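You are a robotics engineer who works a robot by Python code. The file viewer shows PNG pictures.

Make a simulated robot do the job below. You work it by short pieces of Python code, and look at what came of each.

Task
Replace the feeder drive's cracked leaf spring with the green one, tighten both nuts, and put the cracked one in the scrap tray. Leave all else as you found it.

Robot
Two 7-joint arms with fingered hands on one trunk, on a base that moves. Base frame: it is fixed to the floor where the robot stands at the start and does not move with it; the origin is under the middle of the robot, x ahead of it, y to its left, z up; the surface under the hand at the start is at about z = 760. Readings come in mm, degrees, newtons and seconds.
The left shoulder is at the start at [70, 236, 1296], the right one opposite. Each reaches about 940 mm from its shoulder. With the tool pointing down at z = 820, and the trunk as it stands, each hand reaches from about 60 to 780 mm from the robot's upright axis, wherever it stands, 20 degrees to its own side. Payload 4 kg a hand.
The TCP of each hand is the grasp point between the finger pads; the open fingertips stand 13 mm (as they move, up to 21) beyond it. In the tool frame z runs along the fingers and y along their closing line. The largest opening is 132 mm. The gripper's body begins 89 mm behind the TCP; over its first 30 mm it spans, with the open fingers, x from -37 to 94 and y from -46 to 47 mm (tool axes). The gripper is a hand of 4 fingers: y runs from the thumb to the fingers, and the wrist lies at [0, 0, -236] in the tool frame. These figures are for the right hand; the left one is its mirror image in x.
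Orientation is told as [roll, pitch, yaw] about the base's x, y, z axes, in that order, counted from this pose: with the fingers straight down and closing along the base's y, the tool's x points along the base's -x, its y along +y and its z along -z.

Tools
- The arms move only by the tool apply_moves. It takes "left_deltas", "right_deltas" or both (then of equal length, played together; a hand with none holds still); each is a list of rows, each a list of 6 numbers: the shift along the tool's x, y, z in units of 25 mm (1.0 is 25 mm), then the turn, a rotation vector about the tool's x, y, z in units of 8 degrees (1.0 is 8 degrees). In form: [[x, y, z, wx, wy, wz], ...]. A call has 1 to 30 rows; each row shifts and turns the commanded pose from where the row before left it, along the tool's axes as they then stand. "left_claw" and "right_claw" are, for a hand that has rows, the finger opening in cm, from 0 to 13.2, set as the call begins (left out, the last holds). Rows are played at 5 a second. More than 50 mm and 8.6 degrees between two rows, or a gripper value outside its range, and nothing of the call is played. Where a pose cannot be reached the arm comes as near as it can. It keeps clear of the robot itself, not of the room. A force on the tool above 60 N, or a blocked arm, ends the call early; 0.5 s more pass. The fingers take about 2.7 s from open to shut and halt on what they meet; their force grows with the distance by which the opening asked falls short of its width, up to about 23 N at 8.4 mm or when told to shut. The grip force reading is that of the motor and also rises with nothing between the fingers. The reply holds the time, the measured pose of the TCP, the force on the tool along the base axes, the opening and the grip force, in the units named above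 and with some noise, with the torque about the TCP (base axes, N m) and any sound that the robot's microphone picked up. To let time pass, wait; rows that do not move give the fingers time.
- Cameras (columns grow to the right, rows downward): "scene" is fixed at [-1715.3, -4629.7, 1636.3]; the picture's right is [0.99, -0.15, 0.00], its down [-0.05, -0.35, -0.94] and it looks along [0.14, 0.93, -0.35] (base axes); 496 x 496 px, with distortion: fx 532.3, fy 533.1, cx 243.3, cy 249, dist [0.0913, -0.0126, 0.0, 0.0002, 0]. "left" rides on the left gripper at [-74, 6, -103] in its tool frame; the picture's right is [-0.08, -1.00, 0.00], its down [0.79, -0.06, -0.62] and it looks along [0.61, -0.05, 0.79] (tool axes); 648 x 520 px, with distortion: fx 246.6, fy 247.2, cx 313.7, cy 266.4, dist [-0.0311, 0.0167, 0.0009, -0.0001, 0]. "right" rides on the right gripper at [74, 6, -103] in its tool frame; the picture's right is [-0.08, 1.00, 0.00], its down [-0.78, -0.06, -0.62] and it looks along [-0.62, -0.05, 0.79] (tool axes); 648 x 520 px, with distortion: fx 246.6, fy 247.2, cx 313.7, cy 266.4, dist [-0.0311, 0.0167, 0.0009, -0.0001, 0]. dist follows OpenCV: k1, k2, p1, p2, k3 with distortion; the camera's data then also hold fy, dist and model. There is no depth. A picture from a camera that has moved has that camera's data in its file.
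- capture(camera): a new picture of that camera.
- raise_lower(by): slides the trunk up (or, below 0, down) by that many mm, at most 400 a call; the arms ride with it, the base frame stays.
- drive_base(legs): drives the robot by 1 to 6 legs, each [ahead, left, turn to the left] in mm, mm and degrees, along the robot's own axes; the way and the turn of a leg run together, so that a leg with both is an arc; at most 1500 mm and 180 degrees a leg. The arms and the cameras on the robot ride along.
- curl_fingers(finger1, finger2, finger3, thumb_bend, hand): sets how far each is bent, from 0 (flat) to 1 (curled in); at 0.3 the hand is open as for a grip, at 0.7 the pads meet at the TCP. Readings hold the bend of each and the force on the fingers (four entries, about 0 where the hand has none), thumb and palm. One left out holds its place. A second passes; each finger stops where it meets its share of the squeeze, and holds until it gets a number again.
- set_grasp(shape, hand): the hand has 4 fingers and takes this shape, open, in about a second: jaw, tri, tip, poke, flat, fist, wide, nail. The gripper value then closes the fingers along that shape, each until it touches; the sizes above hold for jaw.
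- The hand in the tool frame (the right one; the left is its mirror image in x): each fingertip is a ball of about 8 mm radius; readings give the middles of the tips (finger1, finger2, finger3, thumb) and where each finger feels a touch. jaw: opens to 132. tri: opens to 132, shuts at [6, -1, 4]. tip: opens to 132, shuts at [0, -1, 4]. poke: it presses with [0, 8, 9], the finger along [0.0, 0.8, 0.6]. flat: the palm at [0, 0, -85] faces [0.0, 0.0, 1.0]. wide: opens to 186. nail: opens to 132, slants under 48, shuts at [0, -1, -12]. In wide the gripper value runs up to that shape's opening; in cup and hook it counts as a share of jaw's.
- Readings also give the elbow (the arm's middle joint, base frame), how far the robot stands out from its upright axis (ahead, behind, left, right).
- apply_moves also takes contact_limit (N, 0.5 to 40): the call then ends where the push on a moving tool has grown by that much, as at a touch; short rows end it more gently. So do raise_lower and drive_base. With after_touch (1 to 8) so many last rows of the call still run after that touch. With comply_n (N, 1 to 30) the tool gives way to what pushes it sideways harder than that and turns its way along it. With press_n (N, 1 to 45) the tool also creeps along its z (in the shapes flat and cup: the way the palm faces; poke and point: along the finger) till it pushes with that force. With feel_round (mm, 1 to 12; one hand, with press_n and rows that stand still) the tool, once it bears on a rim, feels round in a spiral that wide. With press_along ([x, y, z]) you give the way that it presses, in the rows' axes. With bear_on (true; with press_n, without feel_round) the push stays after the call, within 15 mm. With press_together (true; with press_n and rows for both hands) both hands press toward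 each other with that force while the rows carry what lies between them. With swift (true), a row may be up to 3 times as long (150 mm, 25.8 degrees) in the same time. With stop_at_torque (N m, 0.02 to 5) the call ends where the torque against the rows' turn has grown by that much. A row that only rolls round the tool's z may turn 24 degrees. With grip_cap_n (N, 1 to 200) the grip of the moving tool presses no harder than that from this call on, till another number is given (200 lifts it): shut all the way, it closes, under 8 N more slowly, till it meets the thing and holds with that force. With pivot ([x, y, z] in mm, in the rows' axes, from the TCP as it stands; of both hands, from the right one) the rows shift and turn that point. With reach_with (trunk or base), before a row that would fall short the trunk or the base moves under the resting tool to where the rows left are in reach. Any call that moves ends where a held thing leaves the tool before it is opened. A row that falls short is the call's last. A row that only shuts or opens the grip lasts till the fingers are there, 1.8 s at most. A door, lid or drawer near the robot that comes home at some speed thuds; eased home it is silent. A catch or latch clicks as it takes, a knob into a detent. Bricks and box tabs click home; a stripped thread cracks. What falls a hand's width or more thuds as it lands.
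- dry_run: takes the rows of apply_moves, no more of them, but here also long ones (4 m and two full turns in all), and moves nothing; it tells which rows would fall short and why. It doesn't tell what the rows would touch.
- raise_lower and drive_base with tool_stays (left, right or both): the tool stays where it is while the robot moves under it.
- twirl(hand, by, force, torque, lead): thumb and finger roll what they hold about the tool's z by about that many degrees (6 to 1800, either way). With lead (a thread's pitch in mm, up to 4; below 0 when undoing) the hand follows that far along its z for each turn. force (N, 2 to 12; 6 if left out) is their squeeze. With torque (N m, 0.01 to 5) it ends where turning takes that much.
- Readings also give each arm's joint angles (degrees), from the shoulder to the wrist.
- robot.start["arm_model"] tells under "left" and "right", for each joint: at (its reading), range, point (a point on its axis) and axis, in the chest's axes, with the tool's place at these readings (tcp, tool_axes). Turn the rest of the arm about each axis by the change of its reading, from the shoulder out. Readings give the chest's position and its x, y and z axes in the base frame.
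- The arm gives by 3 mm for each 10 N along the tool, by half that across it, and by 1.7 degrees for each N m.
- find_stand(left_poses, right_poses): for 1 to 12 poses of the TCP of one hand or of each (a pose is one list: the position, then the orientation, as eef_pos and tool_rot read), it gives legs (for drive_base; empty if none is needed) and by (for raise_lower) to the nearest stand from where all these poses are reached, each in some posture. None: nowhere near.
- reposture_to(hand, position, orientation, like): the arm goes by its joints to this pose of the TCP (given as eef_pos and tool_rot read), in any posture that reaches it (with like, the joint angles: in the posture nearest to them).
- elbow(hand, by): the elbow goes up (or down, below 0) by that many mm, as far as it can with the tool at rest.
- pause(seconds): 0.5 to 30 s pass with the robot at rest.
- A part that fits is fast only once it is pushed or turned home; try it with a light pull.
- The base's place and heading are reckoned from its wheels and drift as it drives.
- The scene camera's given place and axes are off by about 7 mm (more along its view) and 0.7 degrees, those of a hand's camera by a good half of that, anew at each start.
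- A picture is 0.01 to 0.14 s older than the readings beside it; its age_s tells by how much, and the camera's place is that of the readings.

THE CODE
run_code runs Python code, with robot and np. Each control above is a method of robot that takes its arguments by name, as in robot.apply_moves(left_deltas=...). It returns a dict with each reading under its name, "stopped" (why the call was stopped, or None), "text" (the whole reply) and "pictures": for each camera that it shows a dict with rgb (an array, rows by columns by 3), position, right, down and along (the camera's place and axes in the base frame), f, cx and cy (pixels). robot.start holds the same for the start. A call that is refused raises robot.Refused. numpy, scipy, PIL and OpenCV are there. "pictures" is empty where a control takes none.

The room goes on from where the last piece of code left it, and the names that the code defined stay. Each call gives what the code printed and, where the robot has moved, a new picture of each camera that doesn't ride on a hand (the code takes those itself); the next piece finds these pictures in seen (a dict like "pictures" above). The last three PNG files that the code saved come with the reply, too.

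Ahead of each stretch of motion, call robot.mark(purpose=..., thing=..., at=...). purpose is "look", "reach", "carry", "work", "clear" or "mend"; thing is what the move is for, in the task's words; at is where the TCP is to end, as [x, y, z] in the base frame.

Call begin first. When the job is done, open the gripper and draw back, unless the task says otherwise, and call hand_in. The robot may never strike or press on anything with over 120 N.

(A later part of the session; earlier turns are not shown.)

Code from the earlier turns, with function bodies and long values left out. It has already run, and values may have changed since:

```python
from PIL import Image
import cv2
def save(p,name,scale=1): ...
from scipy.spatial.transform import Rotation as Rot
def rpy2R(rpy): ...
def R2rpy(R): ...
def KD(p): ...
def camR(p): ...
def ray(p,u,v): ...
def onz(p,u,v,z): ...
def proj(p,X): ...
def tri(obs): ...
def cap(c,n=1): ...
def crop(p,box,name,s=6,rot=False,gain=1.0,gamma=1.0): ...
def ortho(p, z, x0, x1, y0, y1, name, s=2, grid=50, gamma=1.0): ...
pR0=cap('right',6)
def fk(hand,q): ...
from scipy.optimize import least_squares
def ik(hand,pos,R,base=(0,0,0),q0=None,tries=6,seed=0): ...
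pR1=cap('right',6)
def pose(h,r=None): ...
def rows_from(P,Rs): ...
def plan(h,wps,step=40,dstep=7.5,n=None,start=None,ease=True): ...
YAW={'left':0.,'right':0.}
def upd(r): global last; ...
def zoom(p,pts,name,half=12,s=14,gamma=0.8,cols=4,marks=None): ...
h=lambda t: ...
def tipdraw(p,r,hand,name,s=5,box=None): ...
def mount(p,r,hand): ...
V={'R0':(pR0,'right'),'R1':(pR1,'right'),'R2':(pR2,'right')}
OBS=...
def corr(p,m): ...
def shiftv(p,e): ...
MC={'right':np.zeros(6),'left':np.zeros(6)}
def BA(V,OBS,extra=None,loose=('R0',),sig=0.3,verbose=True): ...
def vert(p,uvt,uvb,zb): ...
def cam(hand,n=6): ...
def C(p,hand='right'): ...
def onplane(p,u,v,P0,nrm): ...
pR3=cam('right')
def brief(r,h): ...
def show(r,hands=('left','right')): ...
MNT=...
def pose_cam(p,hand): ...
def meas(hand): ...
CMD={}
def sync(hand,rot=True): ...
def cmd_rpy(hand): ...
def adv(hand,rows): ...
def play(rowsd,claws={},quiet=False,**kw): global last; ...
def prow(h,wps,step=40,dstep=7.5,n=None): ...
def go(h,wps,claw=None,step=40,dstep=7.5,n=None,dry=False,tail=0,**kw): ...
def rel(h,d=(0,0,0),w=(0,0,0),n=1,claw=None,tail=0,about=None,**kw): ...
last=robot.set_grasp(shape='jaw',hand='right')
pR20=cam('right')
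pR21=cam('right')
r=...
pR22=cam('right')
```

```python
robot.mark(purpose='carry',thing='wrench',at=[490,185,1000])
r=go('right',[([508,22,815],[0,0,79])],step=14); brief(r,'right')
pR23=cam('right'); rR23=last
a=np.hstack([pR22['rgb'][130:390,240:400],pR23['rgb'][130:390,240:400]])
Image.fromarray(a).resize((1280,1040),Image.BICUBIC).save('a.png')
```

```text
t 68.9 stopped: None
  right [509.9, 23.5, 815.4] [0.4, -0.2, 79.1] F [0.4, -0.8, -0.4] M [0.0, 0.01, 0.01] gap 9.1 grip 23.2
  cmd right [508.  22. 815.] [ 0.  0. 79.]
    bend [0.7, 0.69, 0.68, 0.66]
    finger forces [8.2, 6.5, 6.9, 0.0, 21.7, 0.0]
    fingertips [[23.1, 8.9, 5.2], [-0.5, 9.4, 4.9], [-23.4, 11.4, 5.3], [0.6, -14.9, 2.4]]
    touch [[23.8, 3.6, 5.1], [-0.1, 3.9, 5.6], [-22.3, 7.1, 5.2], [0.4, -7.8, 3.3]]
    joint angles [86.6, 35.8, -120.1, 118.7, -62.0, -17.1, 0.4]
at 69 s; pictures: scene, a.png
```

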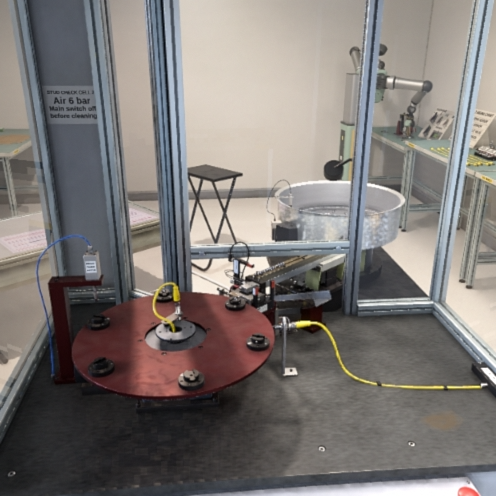

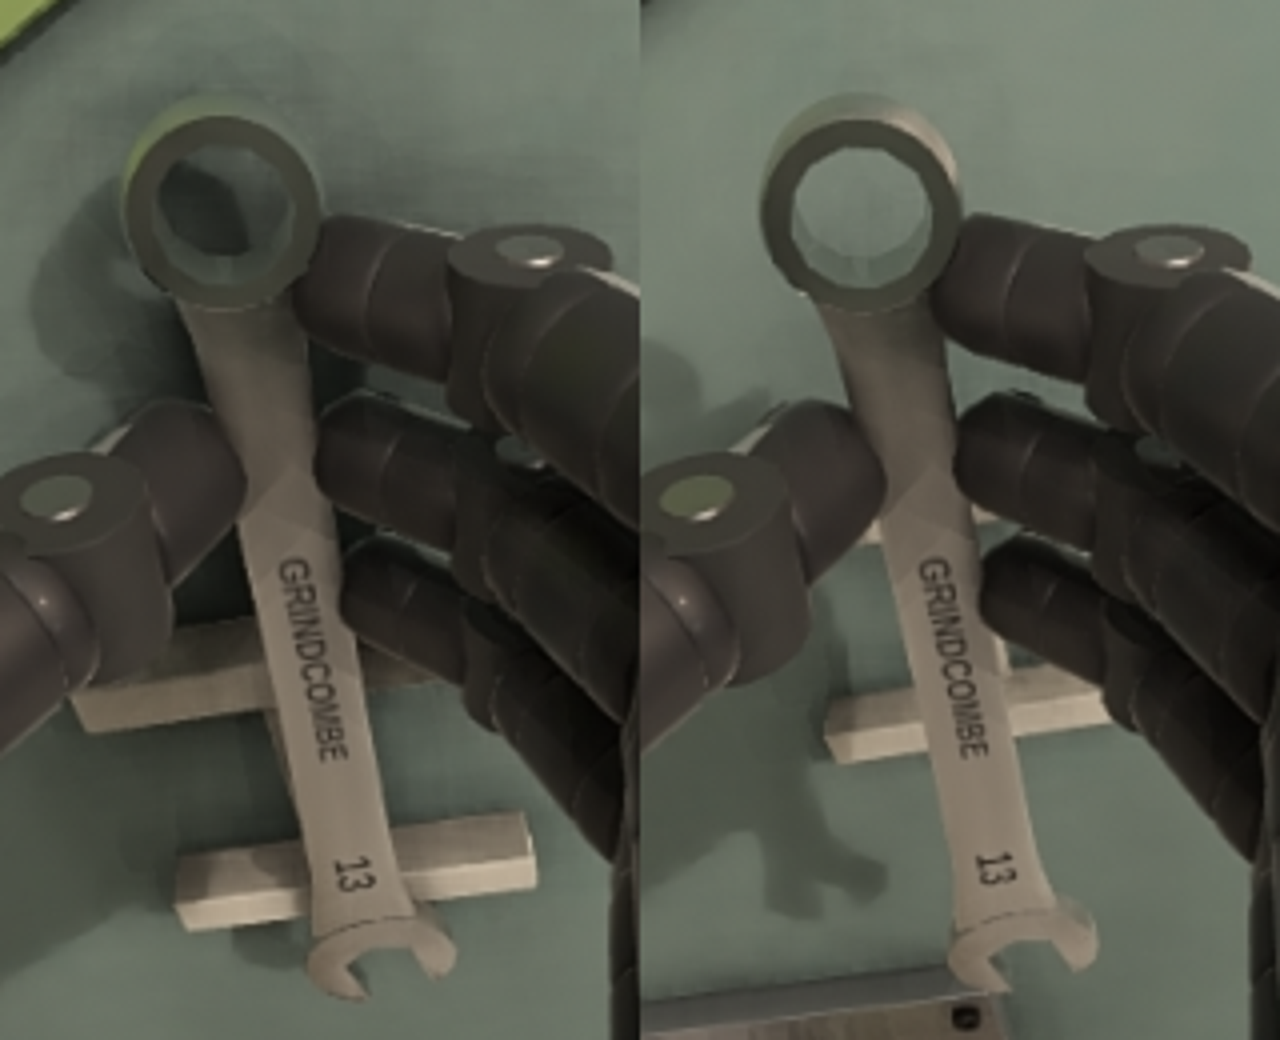

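```python
w=[([480,70,920],[0,0,62]),([480,175,1000],[0,0,45])]
go('right',w,dry=True)
r=go('right',w,step=35); brief(r,'right')
pR24=cam('right'); rR24=last; save(pR24,'a.png',2)
qn=[110,30,-120,100,-65,15,-60]
for p,y in [([674,359,1015],180),([610,313,980],90),([613,393,980],90),([610,313,980],135),([613,393,980],180),([550,-57,760],110),([550,-57,760],110),([500,480,760],90),([770,690,830],90)]:
    print(p,y,ik('left',p,rpy2R([0,0,y]),(126,187,0),q0=qn,tries=1))
```

```text
8 every row is in reach
right fingertips at the last pose, as now bent (base frame): [[458.0, 165.0, 997.0], [474.0, 182.0, 997.0], [488.0, 199.0, 997.0], [491.0, 164.0, 999.0]]
t 71.2 stopped: None
  right [483.0, 173.3, 1002.4] [0.0, 0.1, 45.2] F [0.2, 0.7, -0.4] M [-0.01, 0.04, -0.02] gap 9.1 grip 23.3
  cmd right [ 480.  175. 1000.] [ 0.  0. 45.]
    bend [0.7, 0.69, 0.68, 0.66]
    finger forces [8.3, 6.4, 6.9, 0.1, 21.5, 0.0]
    fingertips [[23.1, 8.9, 5.2], [-0.5, 9.4, 4.9], [-23.4, 11.4, 5.3], [0.6, -14.9, 2.4]]
    touch [[22.9, 4.0, 4.8], [-0.4, 4.3, 4.9], [-24.3, 6.0, 5.1], [-0.1, -7.7, 3.0]]
    joint angles [111.1, 12.2, -106.7, 125.8, -68.3, 9.8, 67.5]
[674, 359, 1015] 180 (np.float64(0.0), array([ 116.,   28., -123.,   99.,  -67.,   19.,   68.]))
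[610, 313, 980] 90 (np.float64(0.0), array([ 112.,   26., -120.,  111.,  -65.,   12.,   -9.]))
[613, 393, 980] 90 (np.float64(0.0), array([ 113.,   38., -122.,  113.,  -67.,   10.,  -19.]))
[610, 313, 980] 135 (np.float64(0.0), array([ 112.,   26., -120.,  111.,  -65.,   12.,   36.]))
[613, 393, 980] 180 (np.float64(0.0), array([ 113.,   38., -122.,  113.,  -67.,   10.,   71.]))
[550, -57, 760] 110 (np.float64(22.7), array([ 22., -23., -48.,  60., -23., -86., -85.]))
[550, -57, 760] 110 (np.float64(22.7), array([ 22., -23., -48.,  60., -23., -86., -85.]))
[500, 480, 760] 90 (np.float64(0.0), array([  69.,   58., -108.,  112.,  -59.,  -23.,  -40.]))
[770, 690, 830] 90 (np.float64(0.0), array([  80.,   27., -134.,   21.,  -58.,   40.,  -81.]))
at 71 s; pictures: scene, a.png
```

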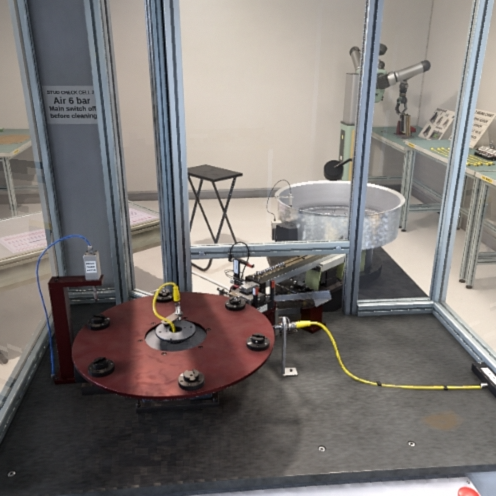

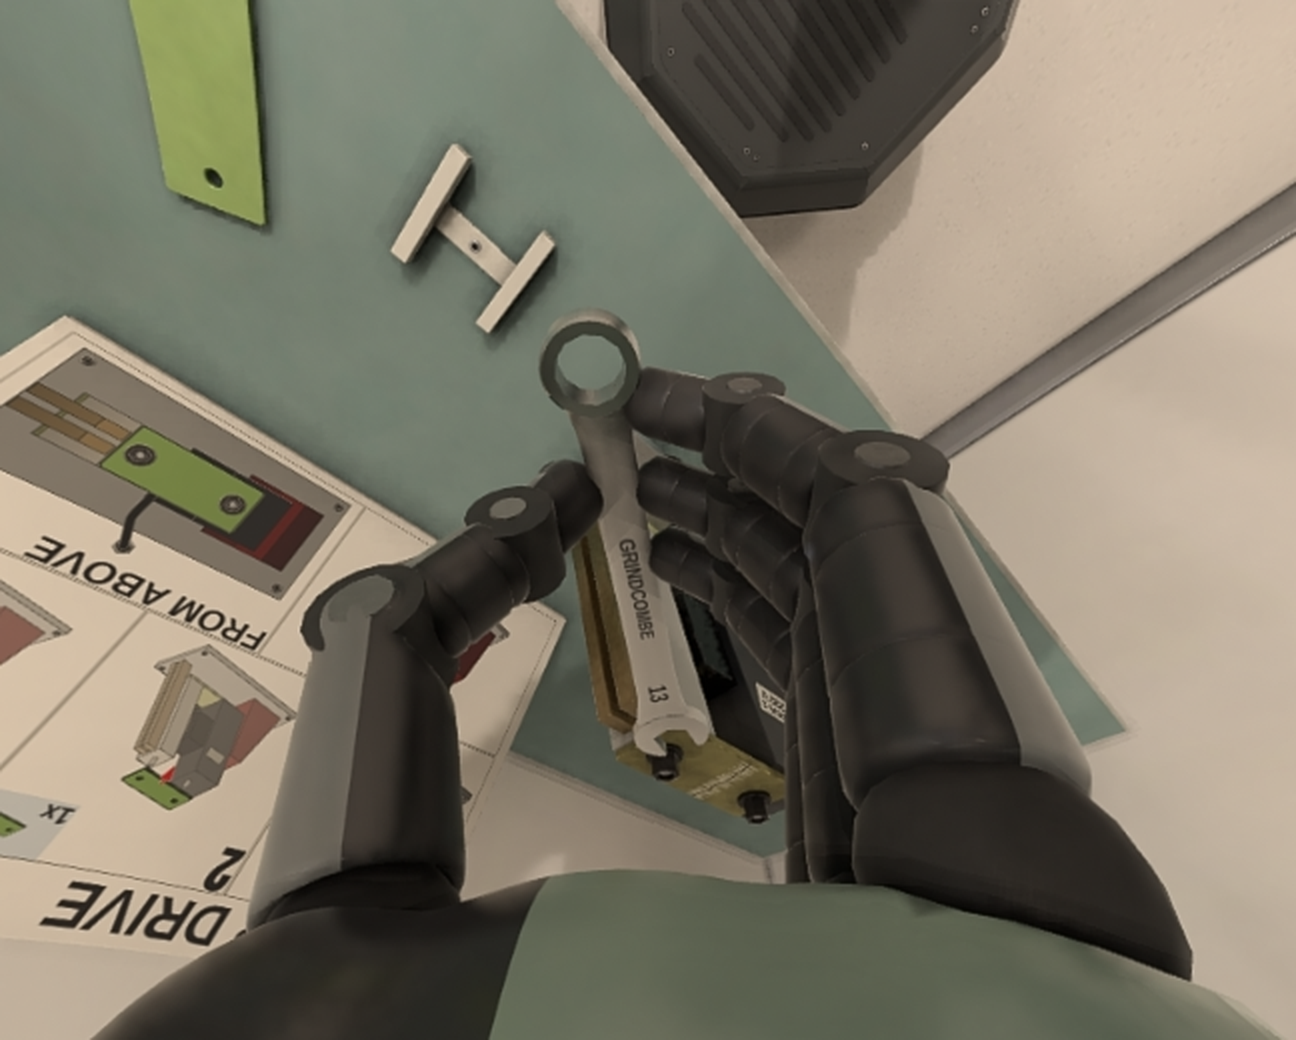

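```python
sync('right'); print(CMD['right'][0],cmd_rpy('right'))
crop(pR24,(295,340,405,420),'a.png',12,True,gamma=0.5)
robot.mark(purpose='look',thing='nuts',at=[672,360,1020])
r=robot.reposture_to(hand='left',position=[672,360,1025],orientation=[0,0,180],like=[116,28,-123,99,-67,19,68]); last=r; show(r); brief(r,'left')
YAW['left']=180; sync('left')
pL1=cam('left',8); rL1=last; save(pL1,'b.png',2)
```

```text
[ 482.97600816  173.04495855 1002.7230161 ] [1.30554965e-02 1.09049025e-01 4.51667968e+01]
t 76.5 stopped: None
  left [670.8, 360.7, 1025.3] [-0.1, -0.1, 180.0] F [0.4, -0.2, 0.7] M [0.0, 0.02, 0.04] gap 131.8 grip 0.1
  right [483.3, 173.0, 1002.1] [0.1, 0.0, 45.2] F [-0.5, 0.9, -0.4] M [-0.05, 0.02, 0.01] gap 9.0 grip 23.0
    bend [0.3, 0.3, 0.3, 0.29]
    finger forces [0.0, 0.0, 0.0, 0.0, 0.0, 0.1]
    fingertips [[-23.6, 74.0, 5.1], [0.5, 73.9, 4.8], [23.8, 73.9, 5.0], [0.3, -75.6, 3.7]]
    joint angles [114.9, 29.6, -118.9, 99.5, -70.8, 18.4, 67.4]
at 77 s; pictures: scene, a.png, b.png
```

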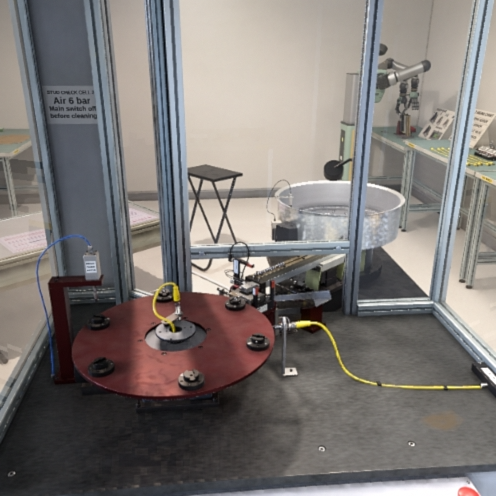

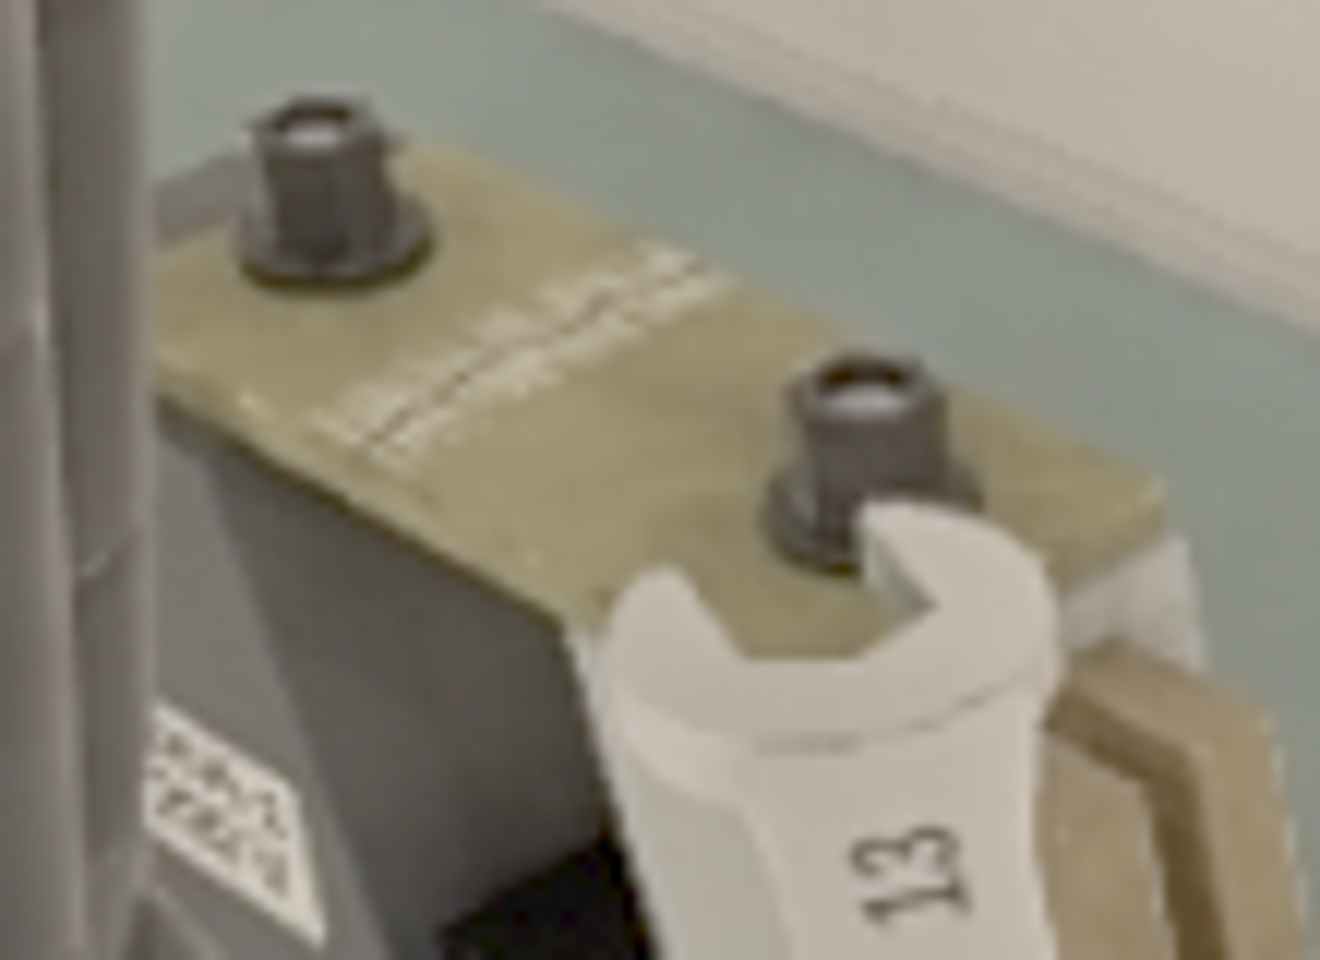

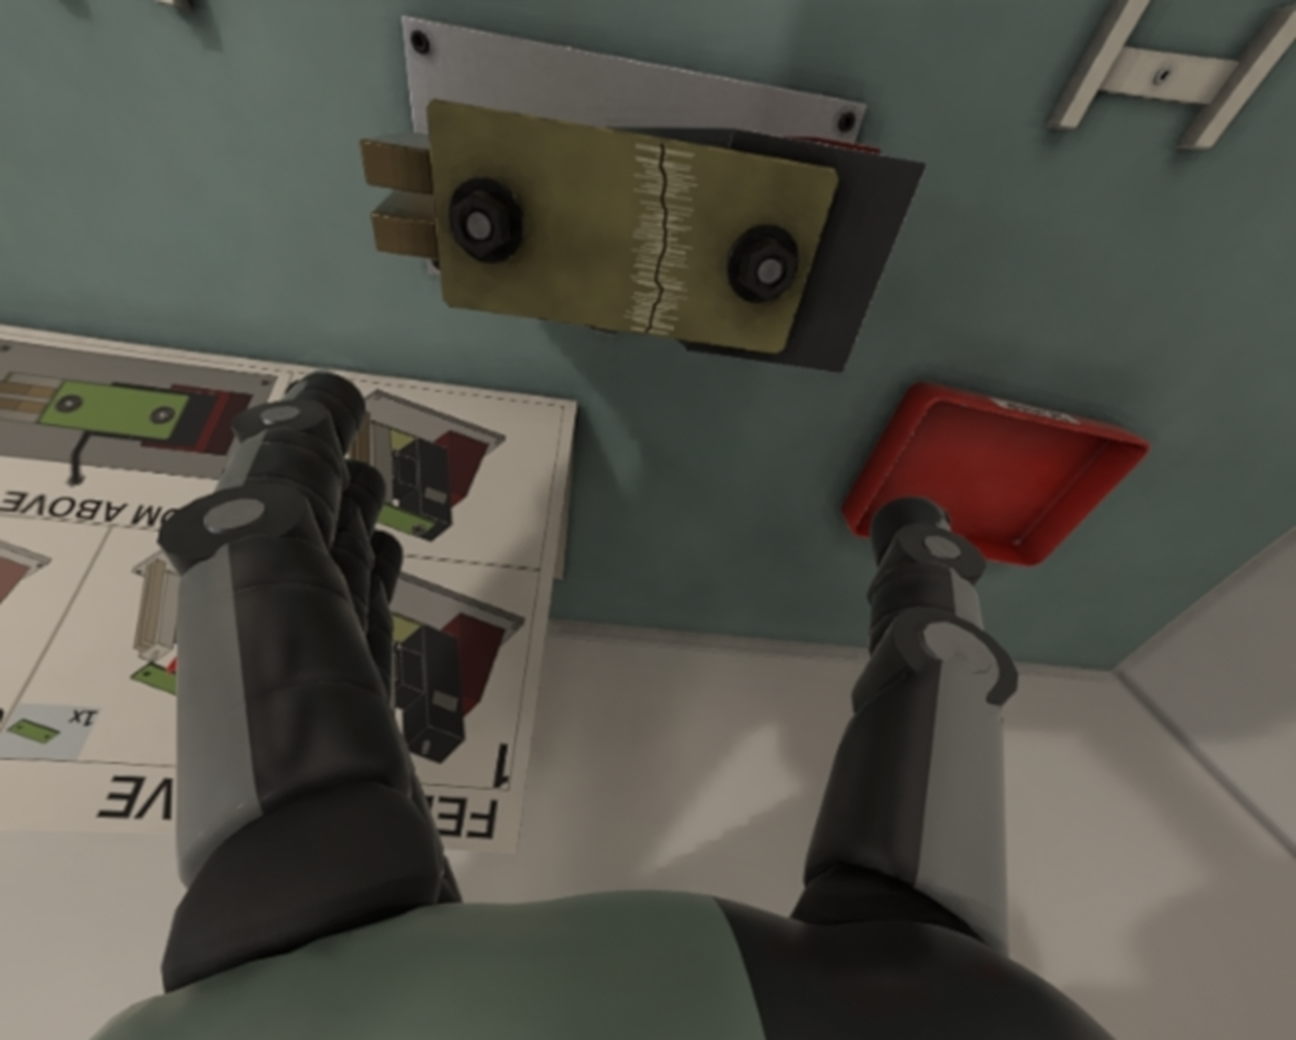

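```python
pL1=cam('left',24)
cands={'sA':(611,315,975),'sB':(614,395,975),'c1':(584,300,964),'c2':(590,409,964),'c3':(640,407,964),'c4':(634,297,964)}
Lp=[(pL1,h(t)) for t in [(479,226),(770,271),(420,41),(847,121),(1163,75)]]+[(pR1,h(t)) for t in [(727,454),(857,451),(1075,230)]]
Lp+=[(pR24,(405-872/12-.5,420-398/12-.5)),(pR24,(405-320/12-.5,420-133/12-.5)),(pR24,h((475,246))),(pR24,h((213,177)))]
Lp+=[(pR21,h(t)) for t in [(509,70),(262,318),(641,822),(470,837)]]
zoom([l[0] for l in Lp],[l[1] for l in Lp],'a.png',half=12,s=13,gamma=0.6)
ortho(pL1,977,590,640,290,420,'b.png',11,grid=10,gamma=0.45)
```

```text
at 77 s; pictures: a.png, b.png
```

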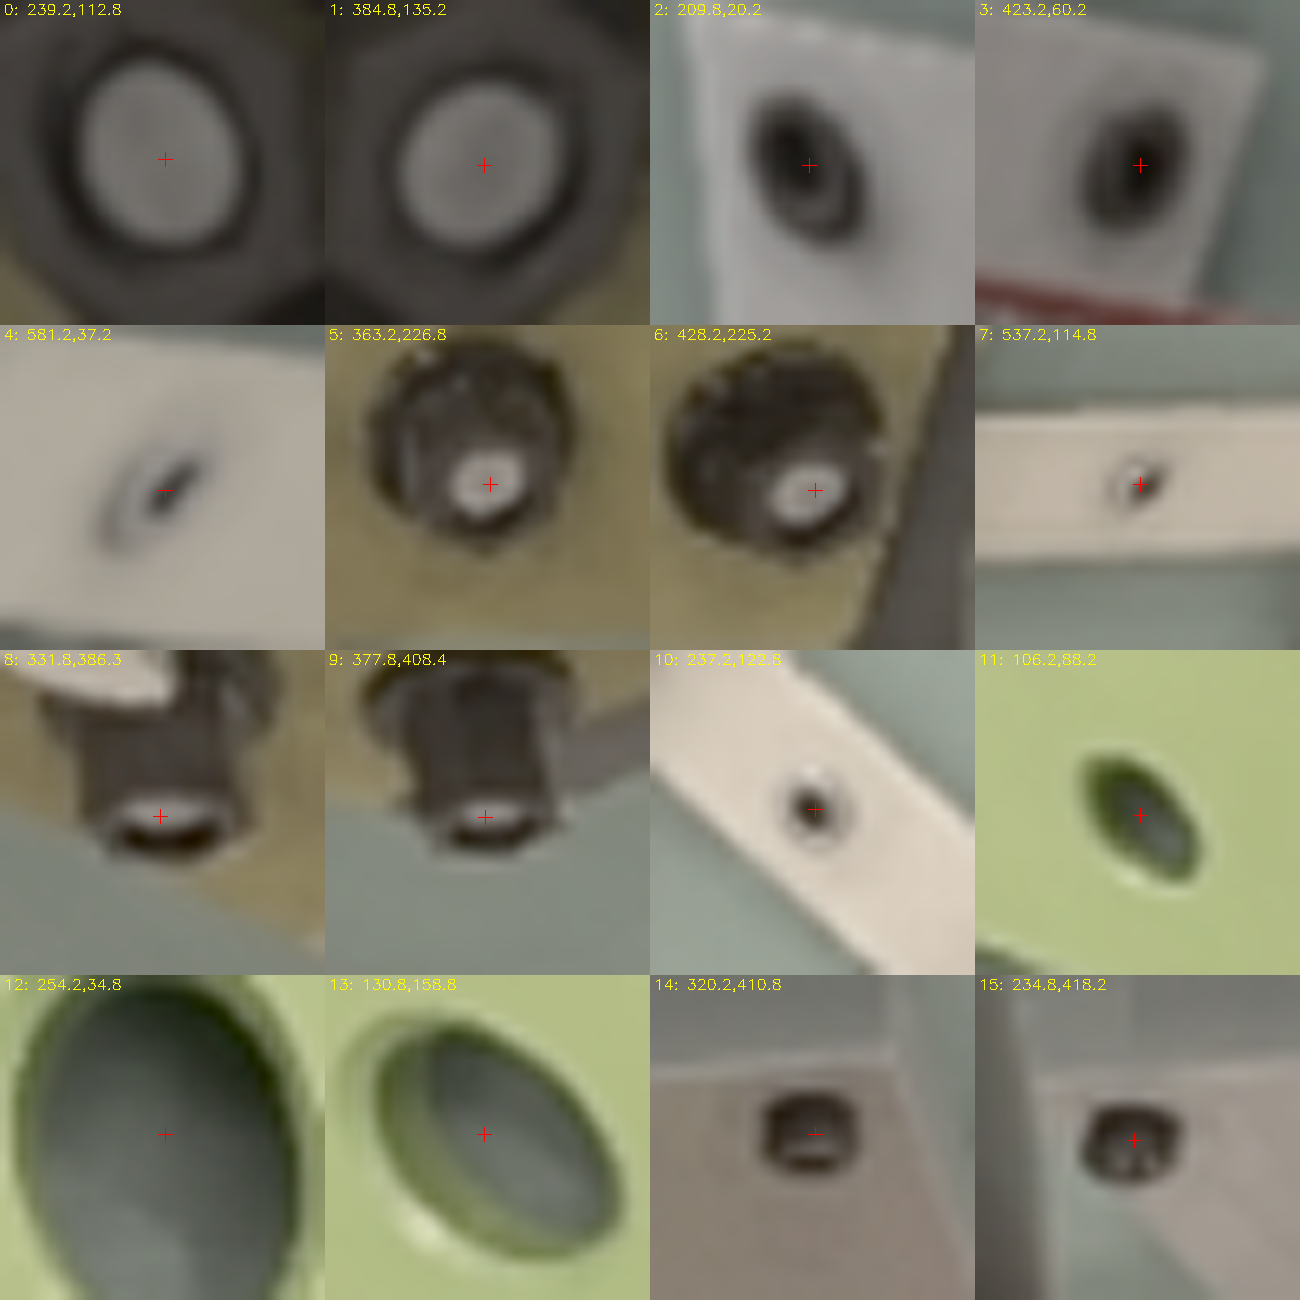

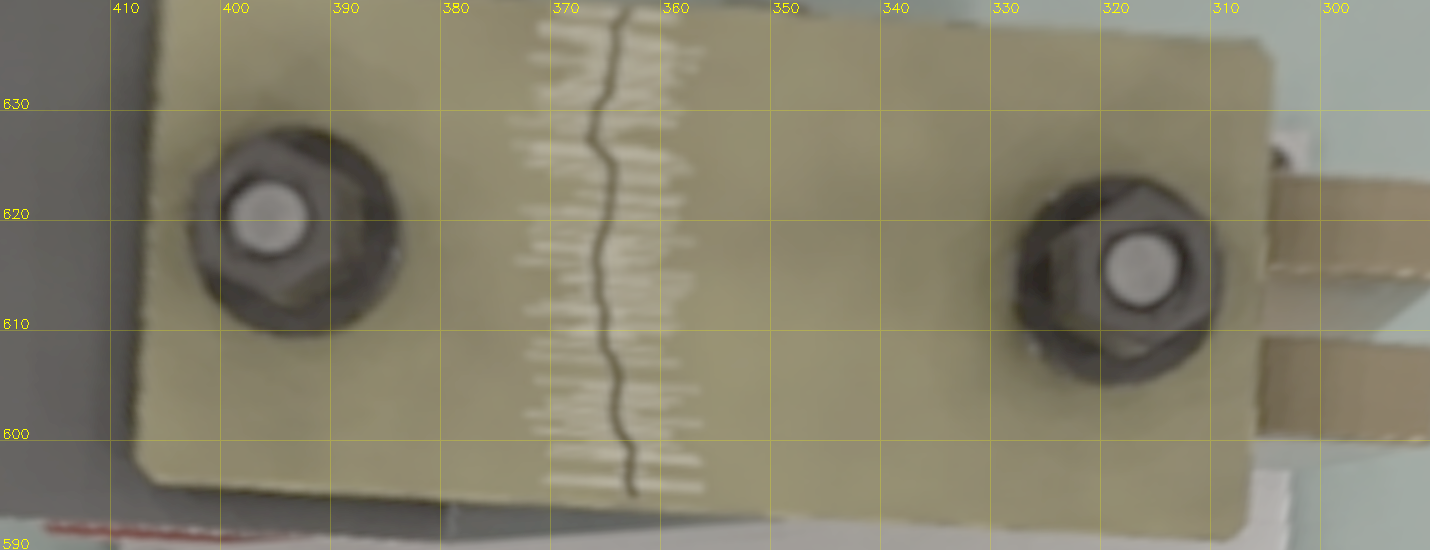

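```python
V.update({'R21':(pR21,'right'),'R24':(pR24,'right'),'L1':(pL1,'left')})
OBS+=[('L1','sA',238.9,112.3),('L1','sB',384.5,135.1),('L1','b1',209.6,20.5,.6),('L1','b3',422.8,60.5,.6),('L1','H2',580.6,37.6,.7),
('R1','sA',363.1,226.8),('R1','sB',427.7,225.5),('R1','H2',536.9,114.8,.5),('R0','H2',606.3,180.3,.8),
('R24','sA',332.1,385.5,.5),('R24','sB',377.8,407.6,.5),('R24','H',237.2,122.9),('R24','g2',106.2,88.5),
('R21','g1',253.7,35.2,.5),('R21','g2',131.8,159.5,.5),('R21','b1',319.8,410.8,.5),('R21','b2',234.6,418.5,.5)]
def BA(V,OBS,extra=None,loose=('R0',),sig=0.3,verbose=True,X0d={}):
    names=sorted({o[1] for o in OBS}); vs=[v for v in V if any(o[0]==v for o in OBS)]
    X0=[]
    for n in names:
        ob=[(V[o[0]][0],o[2],o[3]) for o in OBS if o[1]==n]
        X0.append(tri(ob)[0] if len(ob)>1 else onz(*ob[0],765))
    x0=np.r_[MC['right'],MC['left'],np.zeros(6*len(vs)),np.ravel(X0)]
    def unpack(x):
        m={'right':x[:6],'left':x[6:12]}; E=x[12:12+6*len(vs)].reshape(-1,6); X=dict(zip(names,x[12+6*len(vs):].reshape(-1,3)))
        cams={v:corr(shiftv(V[v][0],E[i]),m[V[v][1]]) for i,v in enumerate(vs)}
        return m,E,X,cams
    def f(x):
        m,E,X,cams=unpack(x); res=[]
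        for o in OBS: res+=list((proj(cams[o[0]],X[o[1]])[0]-o[2:4])/(o[4] if len(o)>4 else sig))
        for hh in m: res+=list(m[hh]/[2.5,2.5,2.5,.3,.3,.3])
        for i,v in enumerate(vs): res+=list(E[i]/([3,3,.8,.1,.1,.3] if v in loose else [.8,.8,.8,.1,.1,.1]))
        if extra: res+=list(extra(m,X,cams))
        return np.array(res)
    s=least_squares(f,x0,loss='soft_l1',f_scale=2)
    m,E,X,cams=unpack(s.x); cov=np.linalg.pinv(s.jac.T@s.jac); sd=np.sqrt(np.diag(cov))
    if verbose:
        print('cost',round(s.cost,1),'n',len(s.fun)-len(s.x))
        print('right',m['right'].round(2),sd[:6].round(2)); print('left',m['left'].round(2),sd[6:12].round(2))
        for i,v in enumerate(vs): print(v,E[i].round(2))
        for i,n in enumerate(names): print(n,X[n].round(1),sd[12+6*len(vs)+3*i:][:3].round(1))
        print('big',[(o[:2],(proj(cams[o[0]],X[o[1]])[0]-o[2:4]).round(1)) for o in OBS if np.abs(proj(cams[o[0]],X[o[1]])[0]-o[2:4]).max()>0.7])
    return m,X,cams
ex=lambda m,X,c:[(X['ring'][2]-769)/1,(X['jaw'][2]-765.5)/1,(X['13'][2]-765.1)/1,(X['sA'][2]-X['sB'][2])/.2,(X['g1'][2]-X['g2'][2])/.2,(X['b1'][2]-X['b2'][2])/.4,(X['b1'][2]-X['b3'][2])/.4]
m,X,cams=BA(V,OBS,ex)
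MC['right']=m['right'].copy(); MC['left']=m['left'].copy()
print(np.linalg.norm(X['sA']-X['sB']),np.linalg.norm(X['g1']-X['g2']))
ortho(cams['R2'],765.5,435,485,110,160,'a.png',20,grid=5)
ortho(C(pR3),765.5,435,485,110,160,'b.png',20,grid=5)
```

```text
cost 15.2 n 53
right [1.63 3.09 3.38 0.04 0.03 0.29] [1.26 1.04 1.28 0.12 0.17 0.19]
left [-1.64 -0.87 -1.08 -0.05 -0.07 -0.25] [1.35 1.47 1.52 0.2  0.2  0.22]
R0 [-1.65  0.02  0.01 -0.03  0.02  0.09]
R1 [ 0.4  -0.3   0.45 -0.01 -0.03 -0.09]
R2 [-0.5  -0.49  0.12 -0.    0.01  0.02]
R21 [ 0.75  0.45 -0.09 -0.   -0.01  0.03]
R24 [-0.36  0.53 -0.57  0.04  0.06 -0.  ]
L1 [-0.12 -0.17  0.03 -0.02 -0.01  0.02]
13 [456.7 107.8 765.9] [1.1 1.1 0.8]
H [522.5  88.6 764.1] [1.  1.1 0.9]
H2 [542.8 637.5 763.6] [2.2 3.3 3.5]
b1 [559.8 240.3 774.4] [1.1 1.1 1. ]
b2 [661.2 234.5 774.5] [1.2 1.1 1.1]
b3 [572.6 471.5 774.3] [1.7 1.5 1.2]
g1 [512.3 -67.9 764.3] [1.3 1.2 1.1]
g2 [587.9 -41.  764.3] [1.3 1.1 1.1]
jaw [458.2 132.7 765.1] [1.1 1.1 0.7]
ring [441.9 -10.6 768.7] [1.2 1.2 0.8]
sA [614.5 313.6 976.7] [1.2 1.  1.4]
sB [619.  393.3 976.7] [1.4 1.2 1.4]
big [(('R1', 'jaw'), array([-0.2,  1. ]))]
79.7385547334476 80.23412961844046
at 77 s; pictures: a.png, b.png
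```

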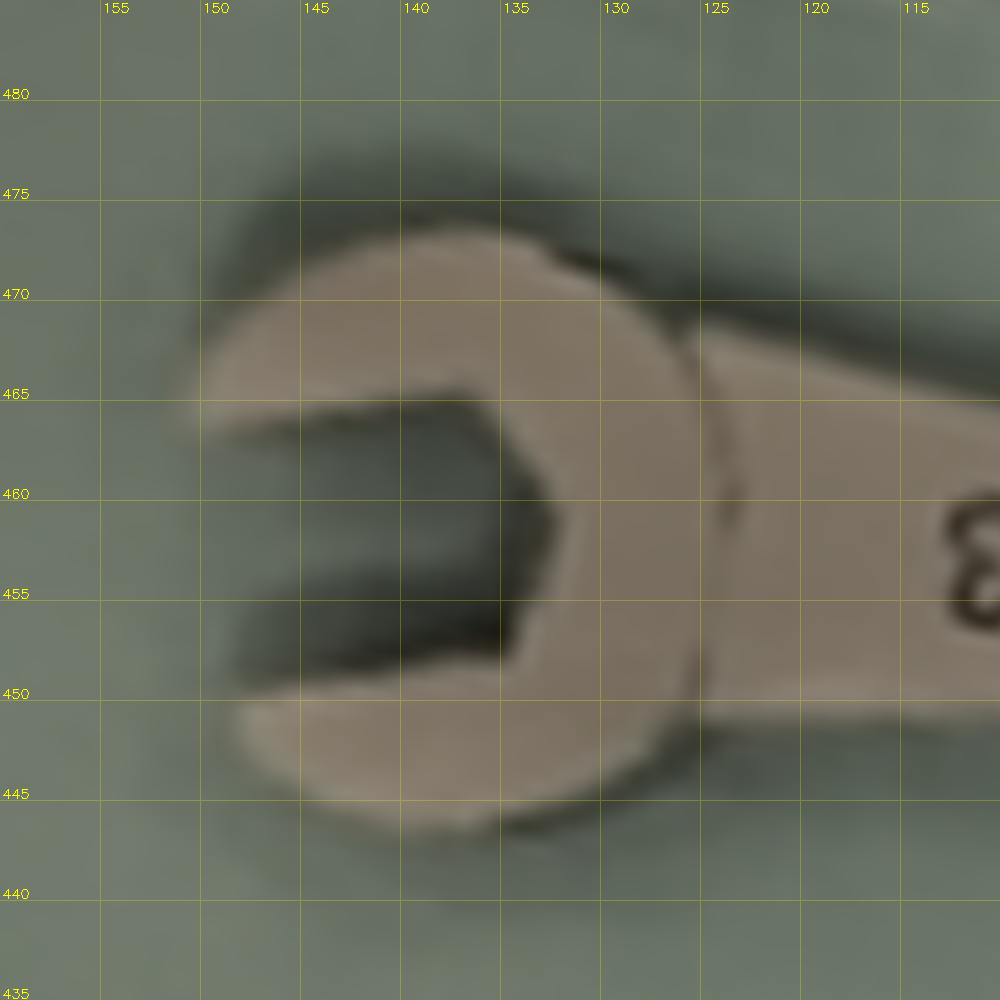

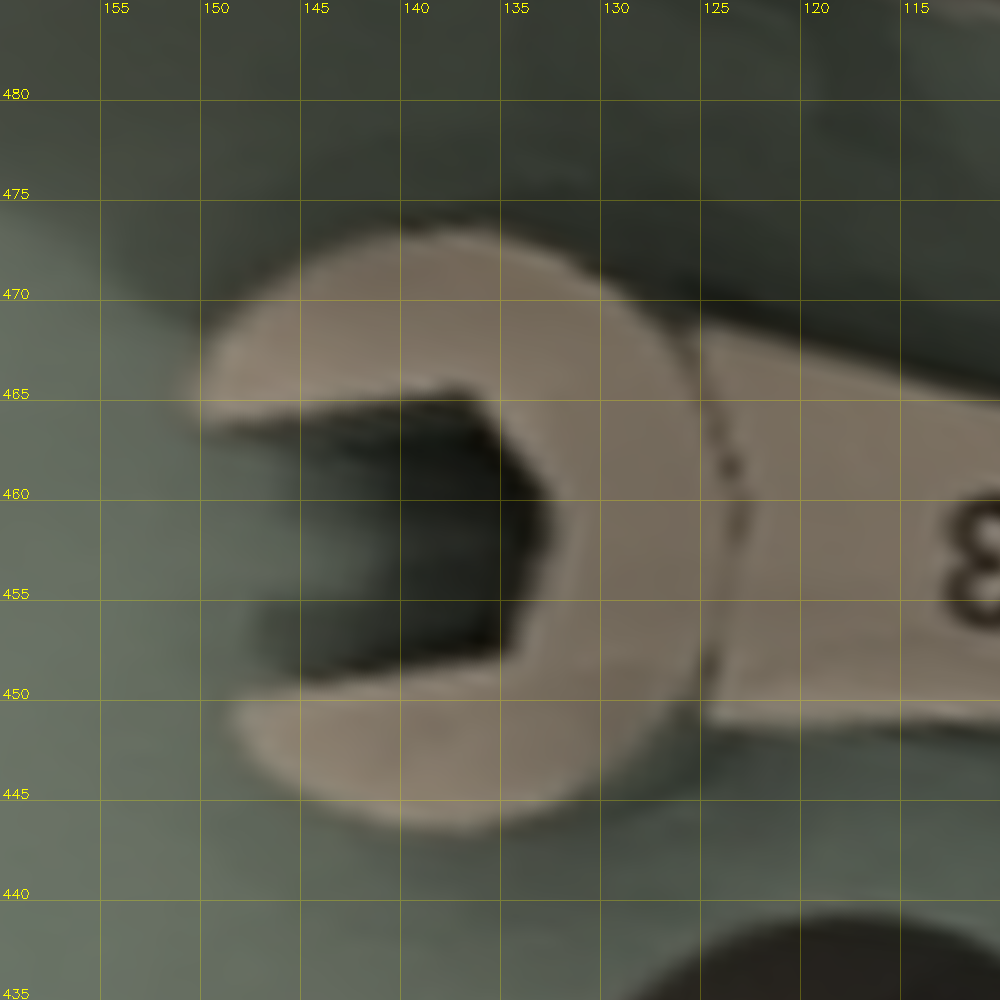

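```python
# wrench model: origin at the nut's seat, u along the slot, v to its left, w up
a0=np.radians(98.5); Rw0=np.array([[np.cos(a0),-np.sin(a0),0],[np.sin(a0),np.cos(a0),0],[0,0,1]]); O0=np.array([457.9,139.8,0])
def w2(x,y,w): q=Rw0.T@(np.array([x,y,0])-O0); q[2]=w; return q
WP={'ring':w2(441.9,-10.6,4.5),'13':w2(456.8,107.9,2),'ta':w2(463.8,150.4,2.75),'tb':w2(449.9,148.2,2.75),'ca':w2(465.4,136.6,2.75),'cb':w2(452.1,134.5,2.75),'th':w2(459.2,132.3,2.75),'hc':w2(458.4,138.3,2.75)}
for k in WP: print(k,WP[k].round(1))
def circ(c,r,n=48,a=0,b=360): t=np.radians(np.linspace(a,b,n)); return c+r*np.c_[np.cos(t),np.sin(t),0*t]
def seg(a,b,n=8): return a+np.outer(np.linspace(0,1,n),b-a)
head_out=circ(WP['hc'],15,40,30,330)
slot=np.vstack([seg(WP['tb'],WP['cb']),seg(WP['cb'],WP['th'],5),seg(WP['th'],WP['ca'],5),seg(WP['ca'],WP['ta'])])
ring_in=circ(WP['ring'],7.4,36); 
WM=np.vstack([head_out,slot,ring_in,[WP['13']]])
pR25=cam('right',12); rR25=last
crop(pR25,(300,330,370,390),'a.png',18,gamma=0.9)
crop(pR25,(262,148,328,214),'b.png',16,gamma=0.7)
crop(pR23,(300,330,370,390),'c.png',18,gamma=0.9)
```

```text
ring [-146.4   38.1    4.5]
13 [-31.4   5.8   2. ]
ta [ 9.6 -7.4  2.8]
tb [9.5 6.7 2.8]
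ca [-4.3 -6.9  2.8]
cb [-4.4  6.5  2.8]
th [-7.6 -0.2  2.8]
hc [-1.6 -0.3  2.8]
at 77 s; pictures: a.png, b.png, c.png
```

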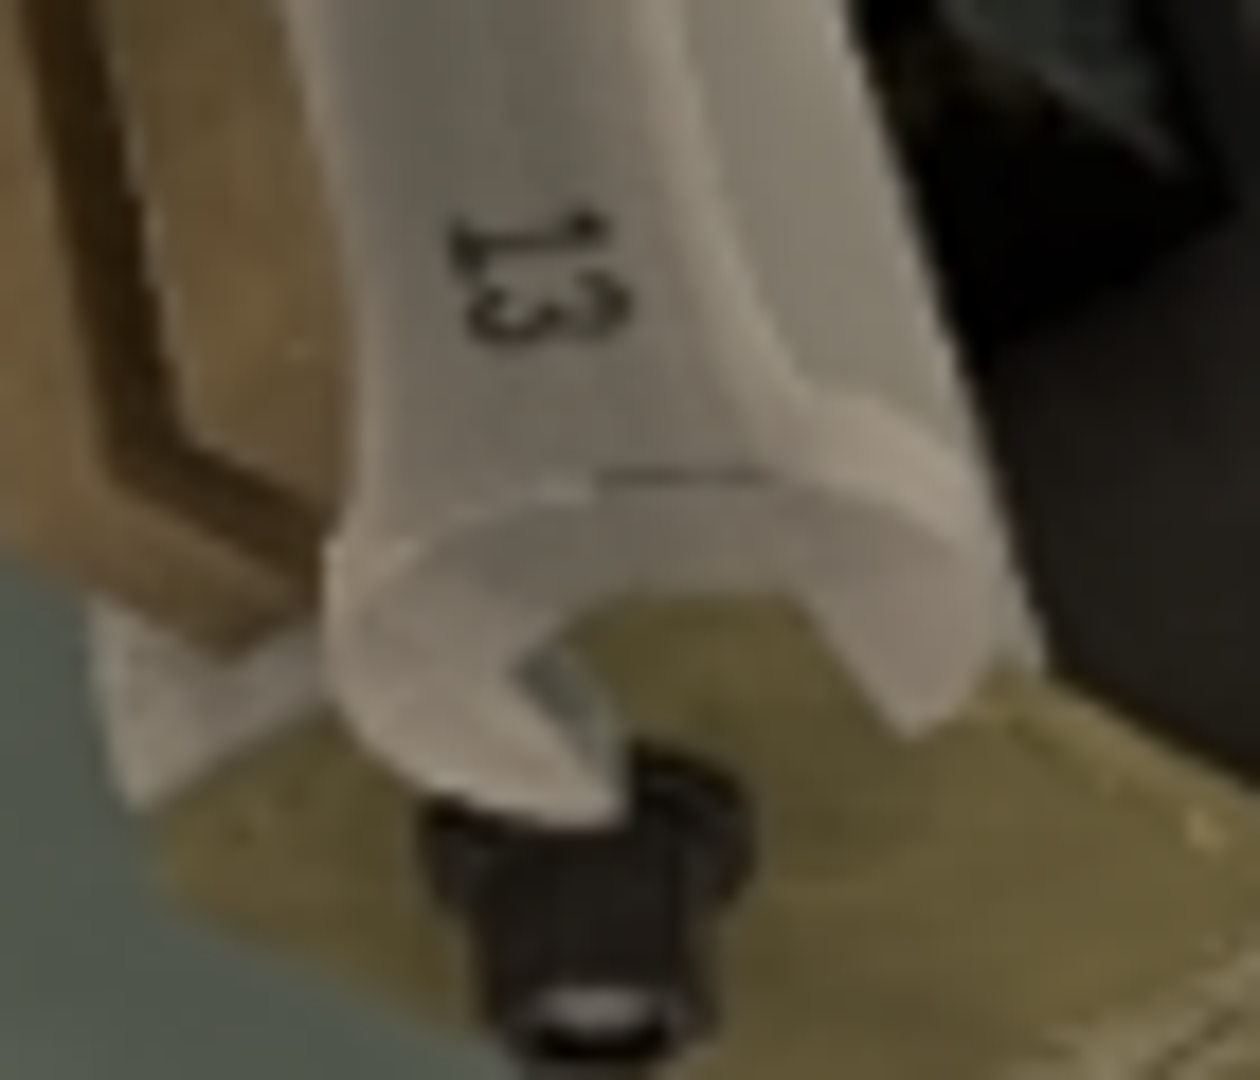

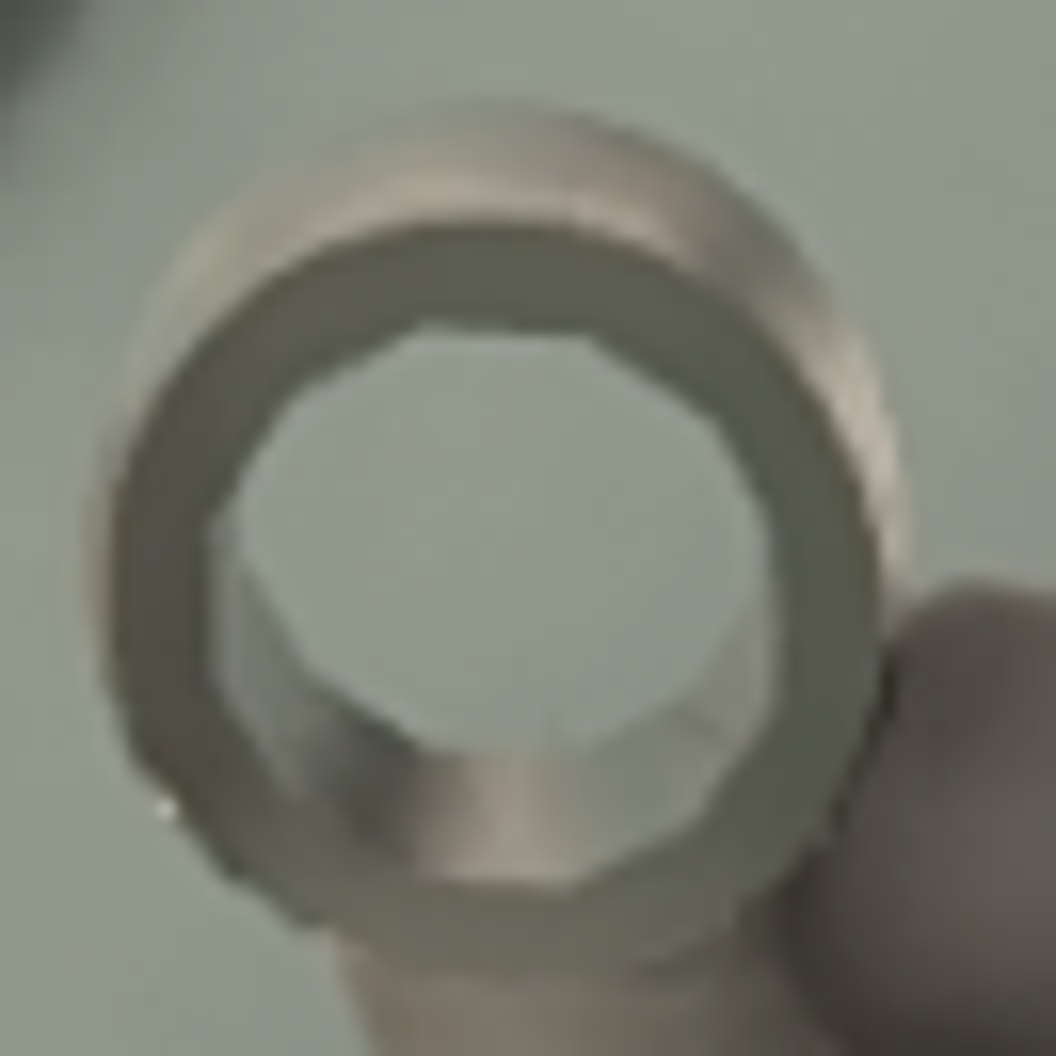

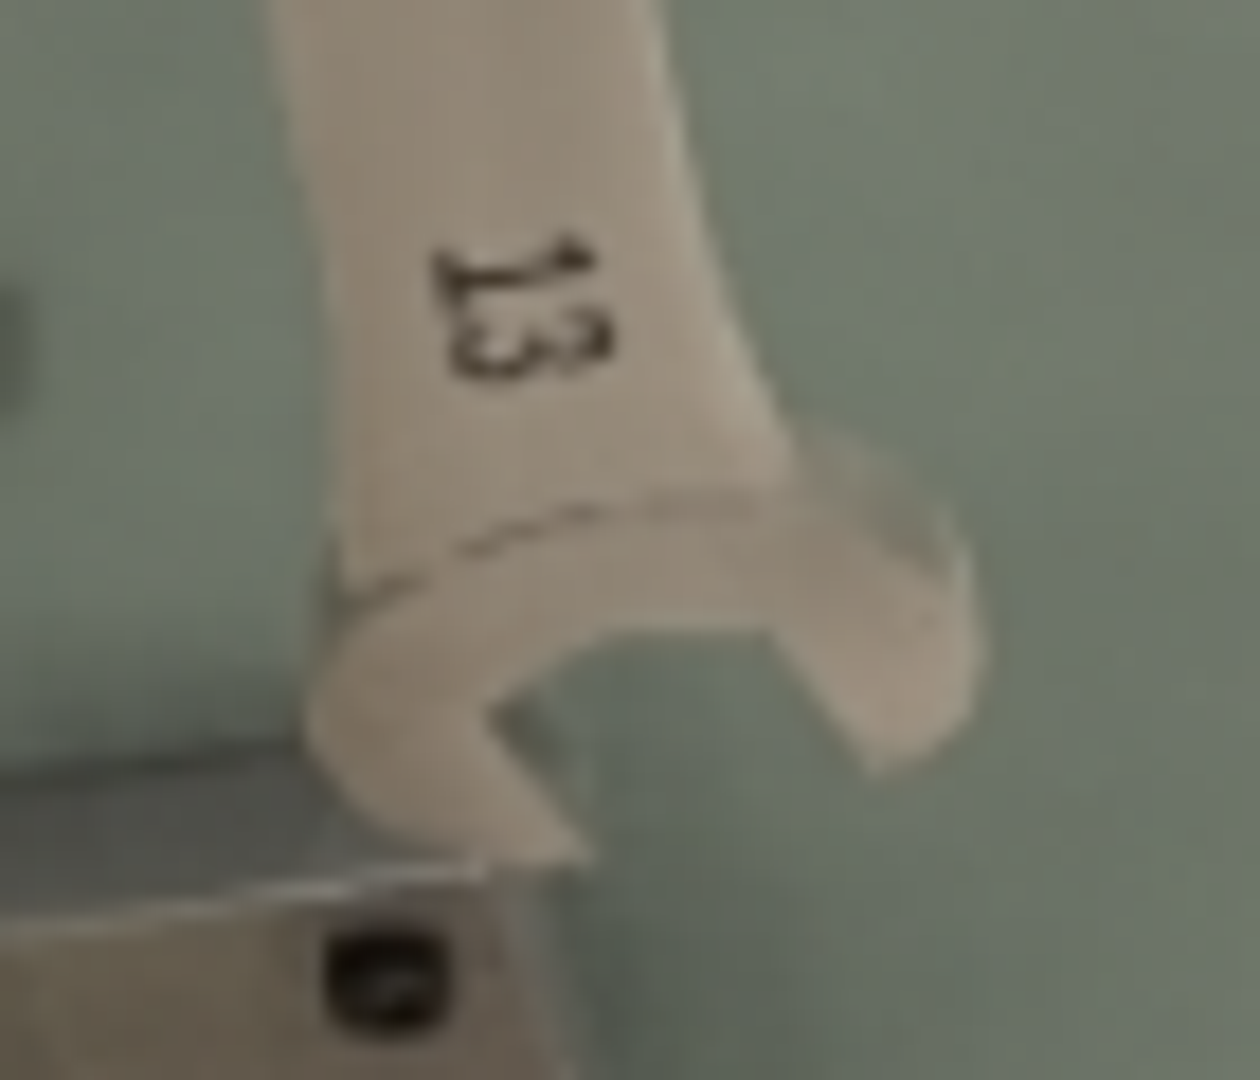

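```python
def toolcam(hand):
    t,M=MNT[hand]; p=dict(pR0); p['position']=t; p['right'],p['down'],p['along']=M
    return corr(p,MC[hand])
def cp(x,y,o,s): return (o[0]+x/s-.5,o[1]+y/s-.5)
def fitW(pts,ringpts,x0=None):
    c=toolcam('right')
    Rb=np.diag([-1.,1,-1])
    def T(x): return Rb@Rot.from_euler('xyz',x[3:],degrees=True).as_matrix(),x[:3]
    def f(x):
        R,t=T(x); res=[]
        for k,uv in pts.items(): res+=list((proj(c,R@WP[k]+t)[0]-uv)/.3)
        rc=R@WP['ring']+t
        for uv in ringpts:
            q=onplane(c,*uv,rc,R[:,2]); res.append((np.linalg.norm(q-rc)-7.55)/.15)
        g=R@(WP['ring']*[1,1,0]+35*np.array([np.cos(np.radians(-15.5)),np.sin(np.radians(-15.5)),0]))+t
        res.append((g[2]-4)/1.0)
        return res
    s=least_squares(f,[-117,5,6,0,0,19] if x0 is None else x0)
    R,t=T(s.x); print('W in tool',s.x.round(2),'res',np.round(s.fun,1))
    return R,t,s.x
o=(300,330); o2=(262,148)
pts={'ta':cp(620,825,o,18),'tb':cp(905,742,o,18),'ca':cp(505,675,o,18),'cb':cp(795,592,o,18),'13':cp(540,283,o,18)}
rp=[cp(*q,o2,16) for q in [(430,325),(590,335),(720,420),(780,560),(775,720),(700,815),(570,890),(420,880),(215,680),(210,530),(300,400)]]
WR,Wt,Wx=fitW(pts,rp)
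def nutmodel(c,ang,zt,zb,zs):
    hx=lambda z:np.vstack([seg(*[np.array([c[0]+7.5*np.cos(np.radians(ang+60*j)),c[1]+7.5*np.sin(np.radians(ang+60*j)),z]) for j in (i,i+1)],6) for i in range(6)])
    return np.vstack([hx(zt),circ(np.array([c[0],c[1],zs]),10.3,40),circ(np.array([c[0],c[1],976.7]),3.5,20)])
def overlay(p,sets,box,name,s=14,gamma=0.6):
    a=p['rgb'][box[1]:box[3],box[0]:box[2]]; a=(255*(a/255.)**gamma).astype(np.uint8)
    a=np.ascontiguousarray(cv2.resize(a,None,fx=s,fy=s,interpolation=cv2.INTER_CUBIC))
    for P,col in sets:
        for u,v in proj(p,P): cv2.circle(a,(int((u-box[0]+.5)*s),int((v-box[1]+.5)*s)),2,col,-1)
    if name: Image.fromarray(a).save(name)
    return a
c=toolcam('right'); c['rgb']=pR25['rgb']
overlay(c,[(WM@WR.T+Wt,(255,0,0))],(300,330,370,390),'a.png',16,0.9)
cc=dict(cams['R24']); cc['rgb']=pR24['rgb']
NA=X['sA']; NB=X['sB']
overlay(cc,[(nutmodel(NA,-3,978.5,966.5,964),(255,0,0)),(nutmodel(NB,-3,978.5,966.5,964),(255,0,0))],(310,360,400,420),'b.png',14,0.5)
cc=dict(cams['L1']); cc['rgb']=pL1['rgb']
overlay(cc,[(nutmodel(NA,-3,978.5,966.5,964),(255,0,0)),(nutmodel(NB,-3,978.5,966.5,964),(255,0,0))],(215,80,410,160),'c.png',8,0.4)
```

```text
W in tool [-116.95   10.98    5.44   -2.05    1.73   20.67] res [ 0.1 -0.9 -0.1 -0.6  1.2  1.4 -0.4  1.3 -0.9 -1.3  0.2  0.5  0.8 -0.9
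  0.7 -0.8  0.6 -0.1  0.4  0.6 -1.2 -0.9]
at 77 s; pictures: a.png, b.png, c.png
```

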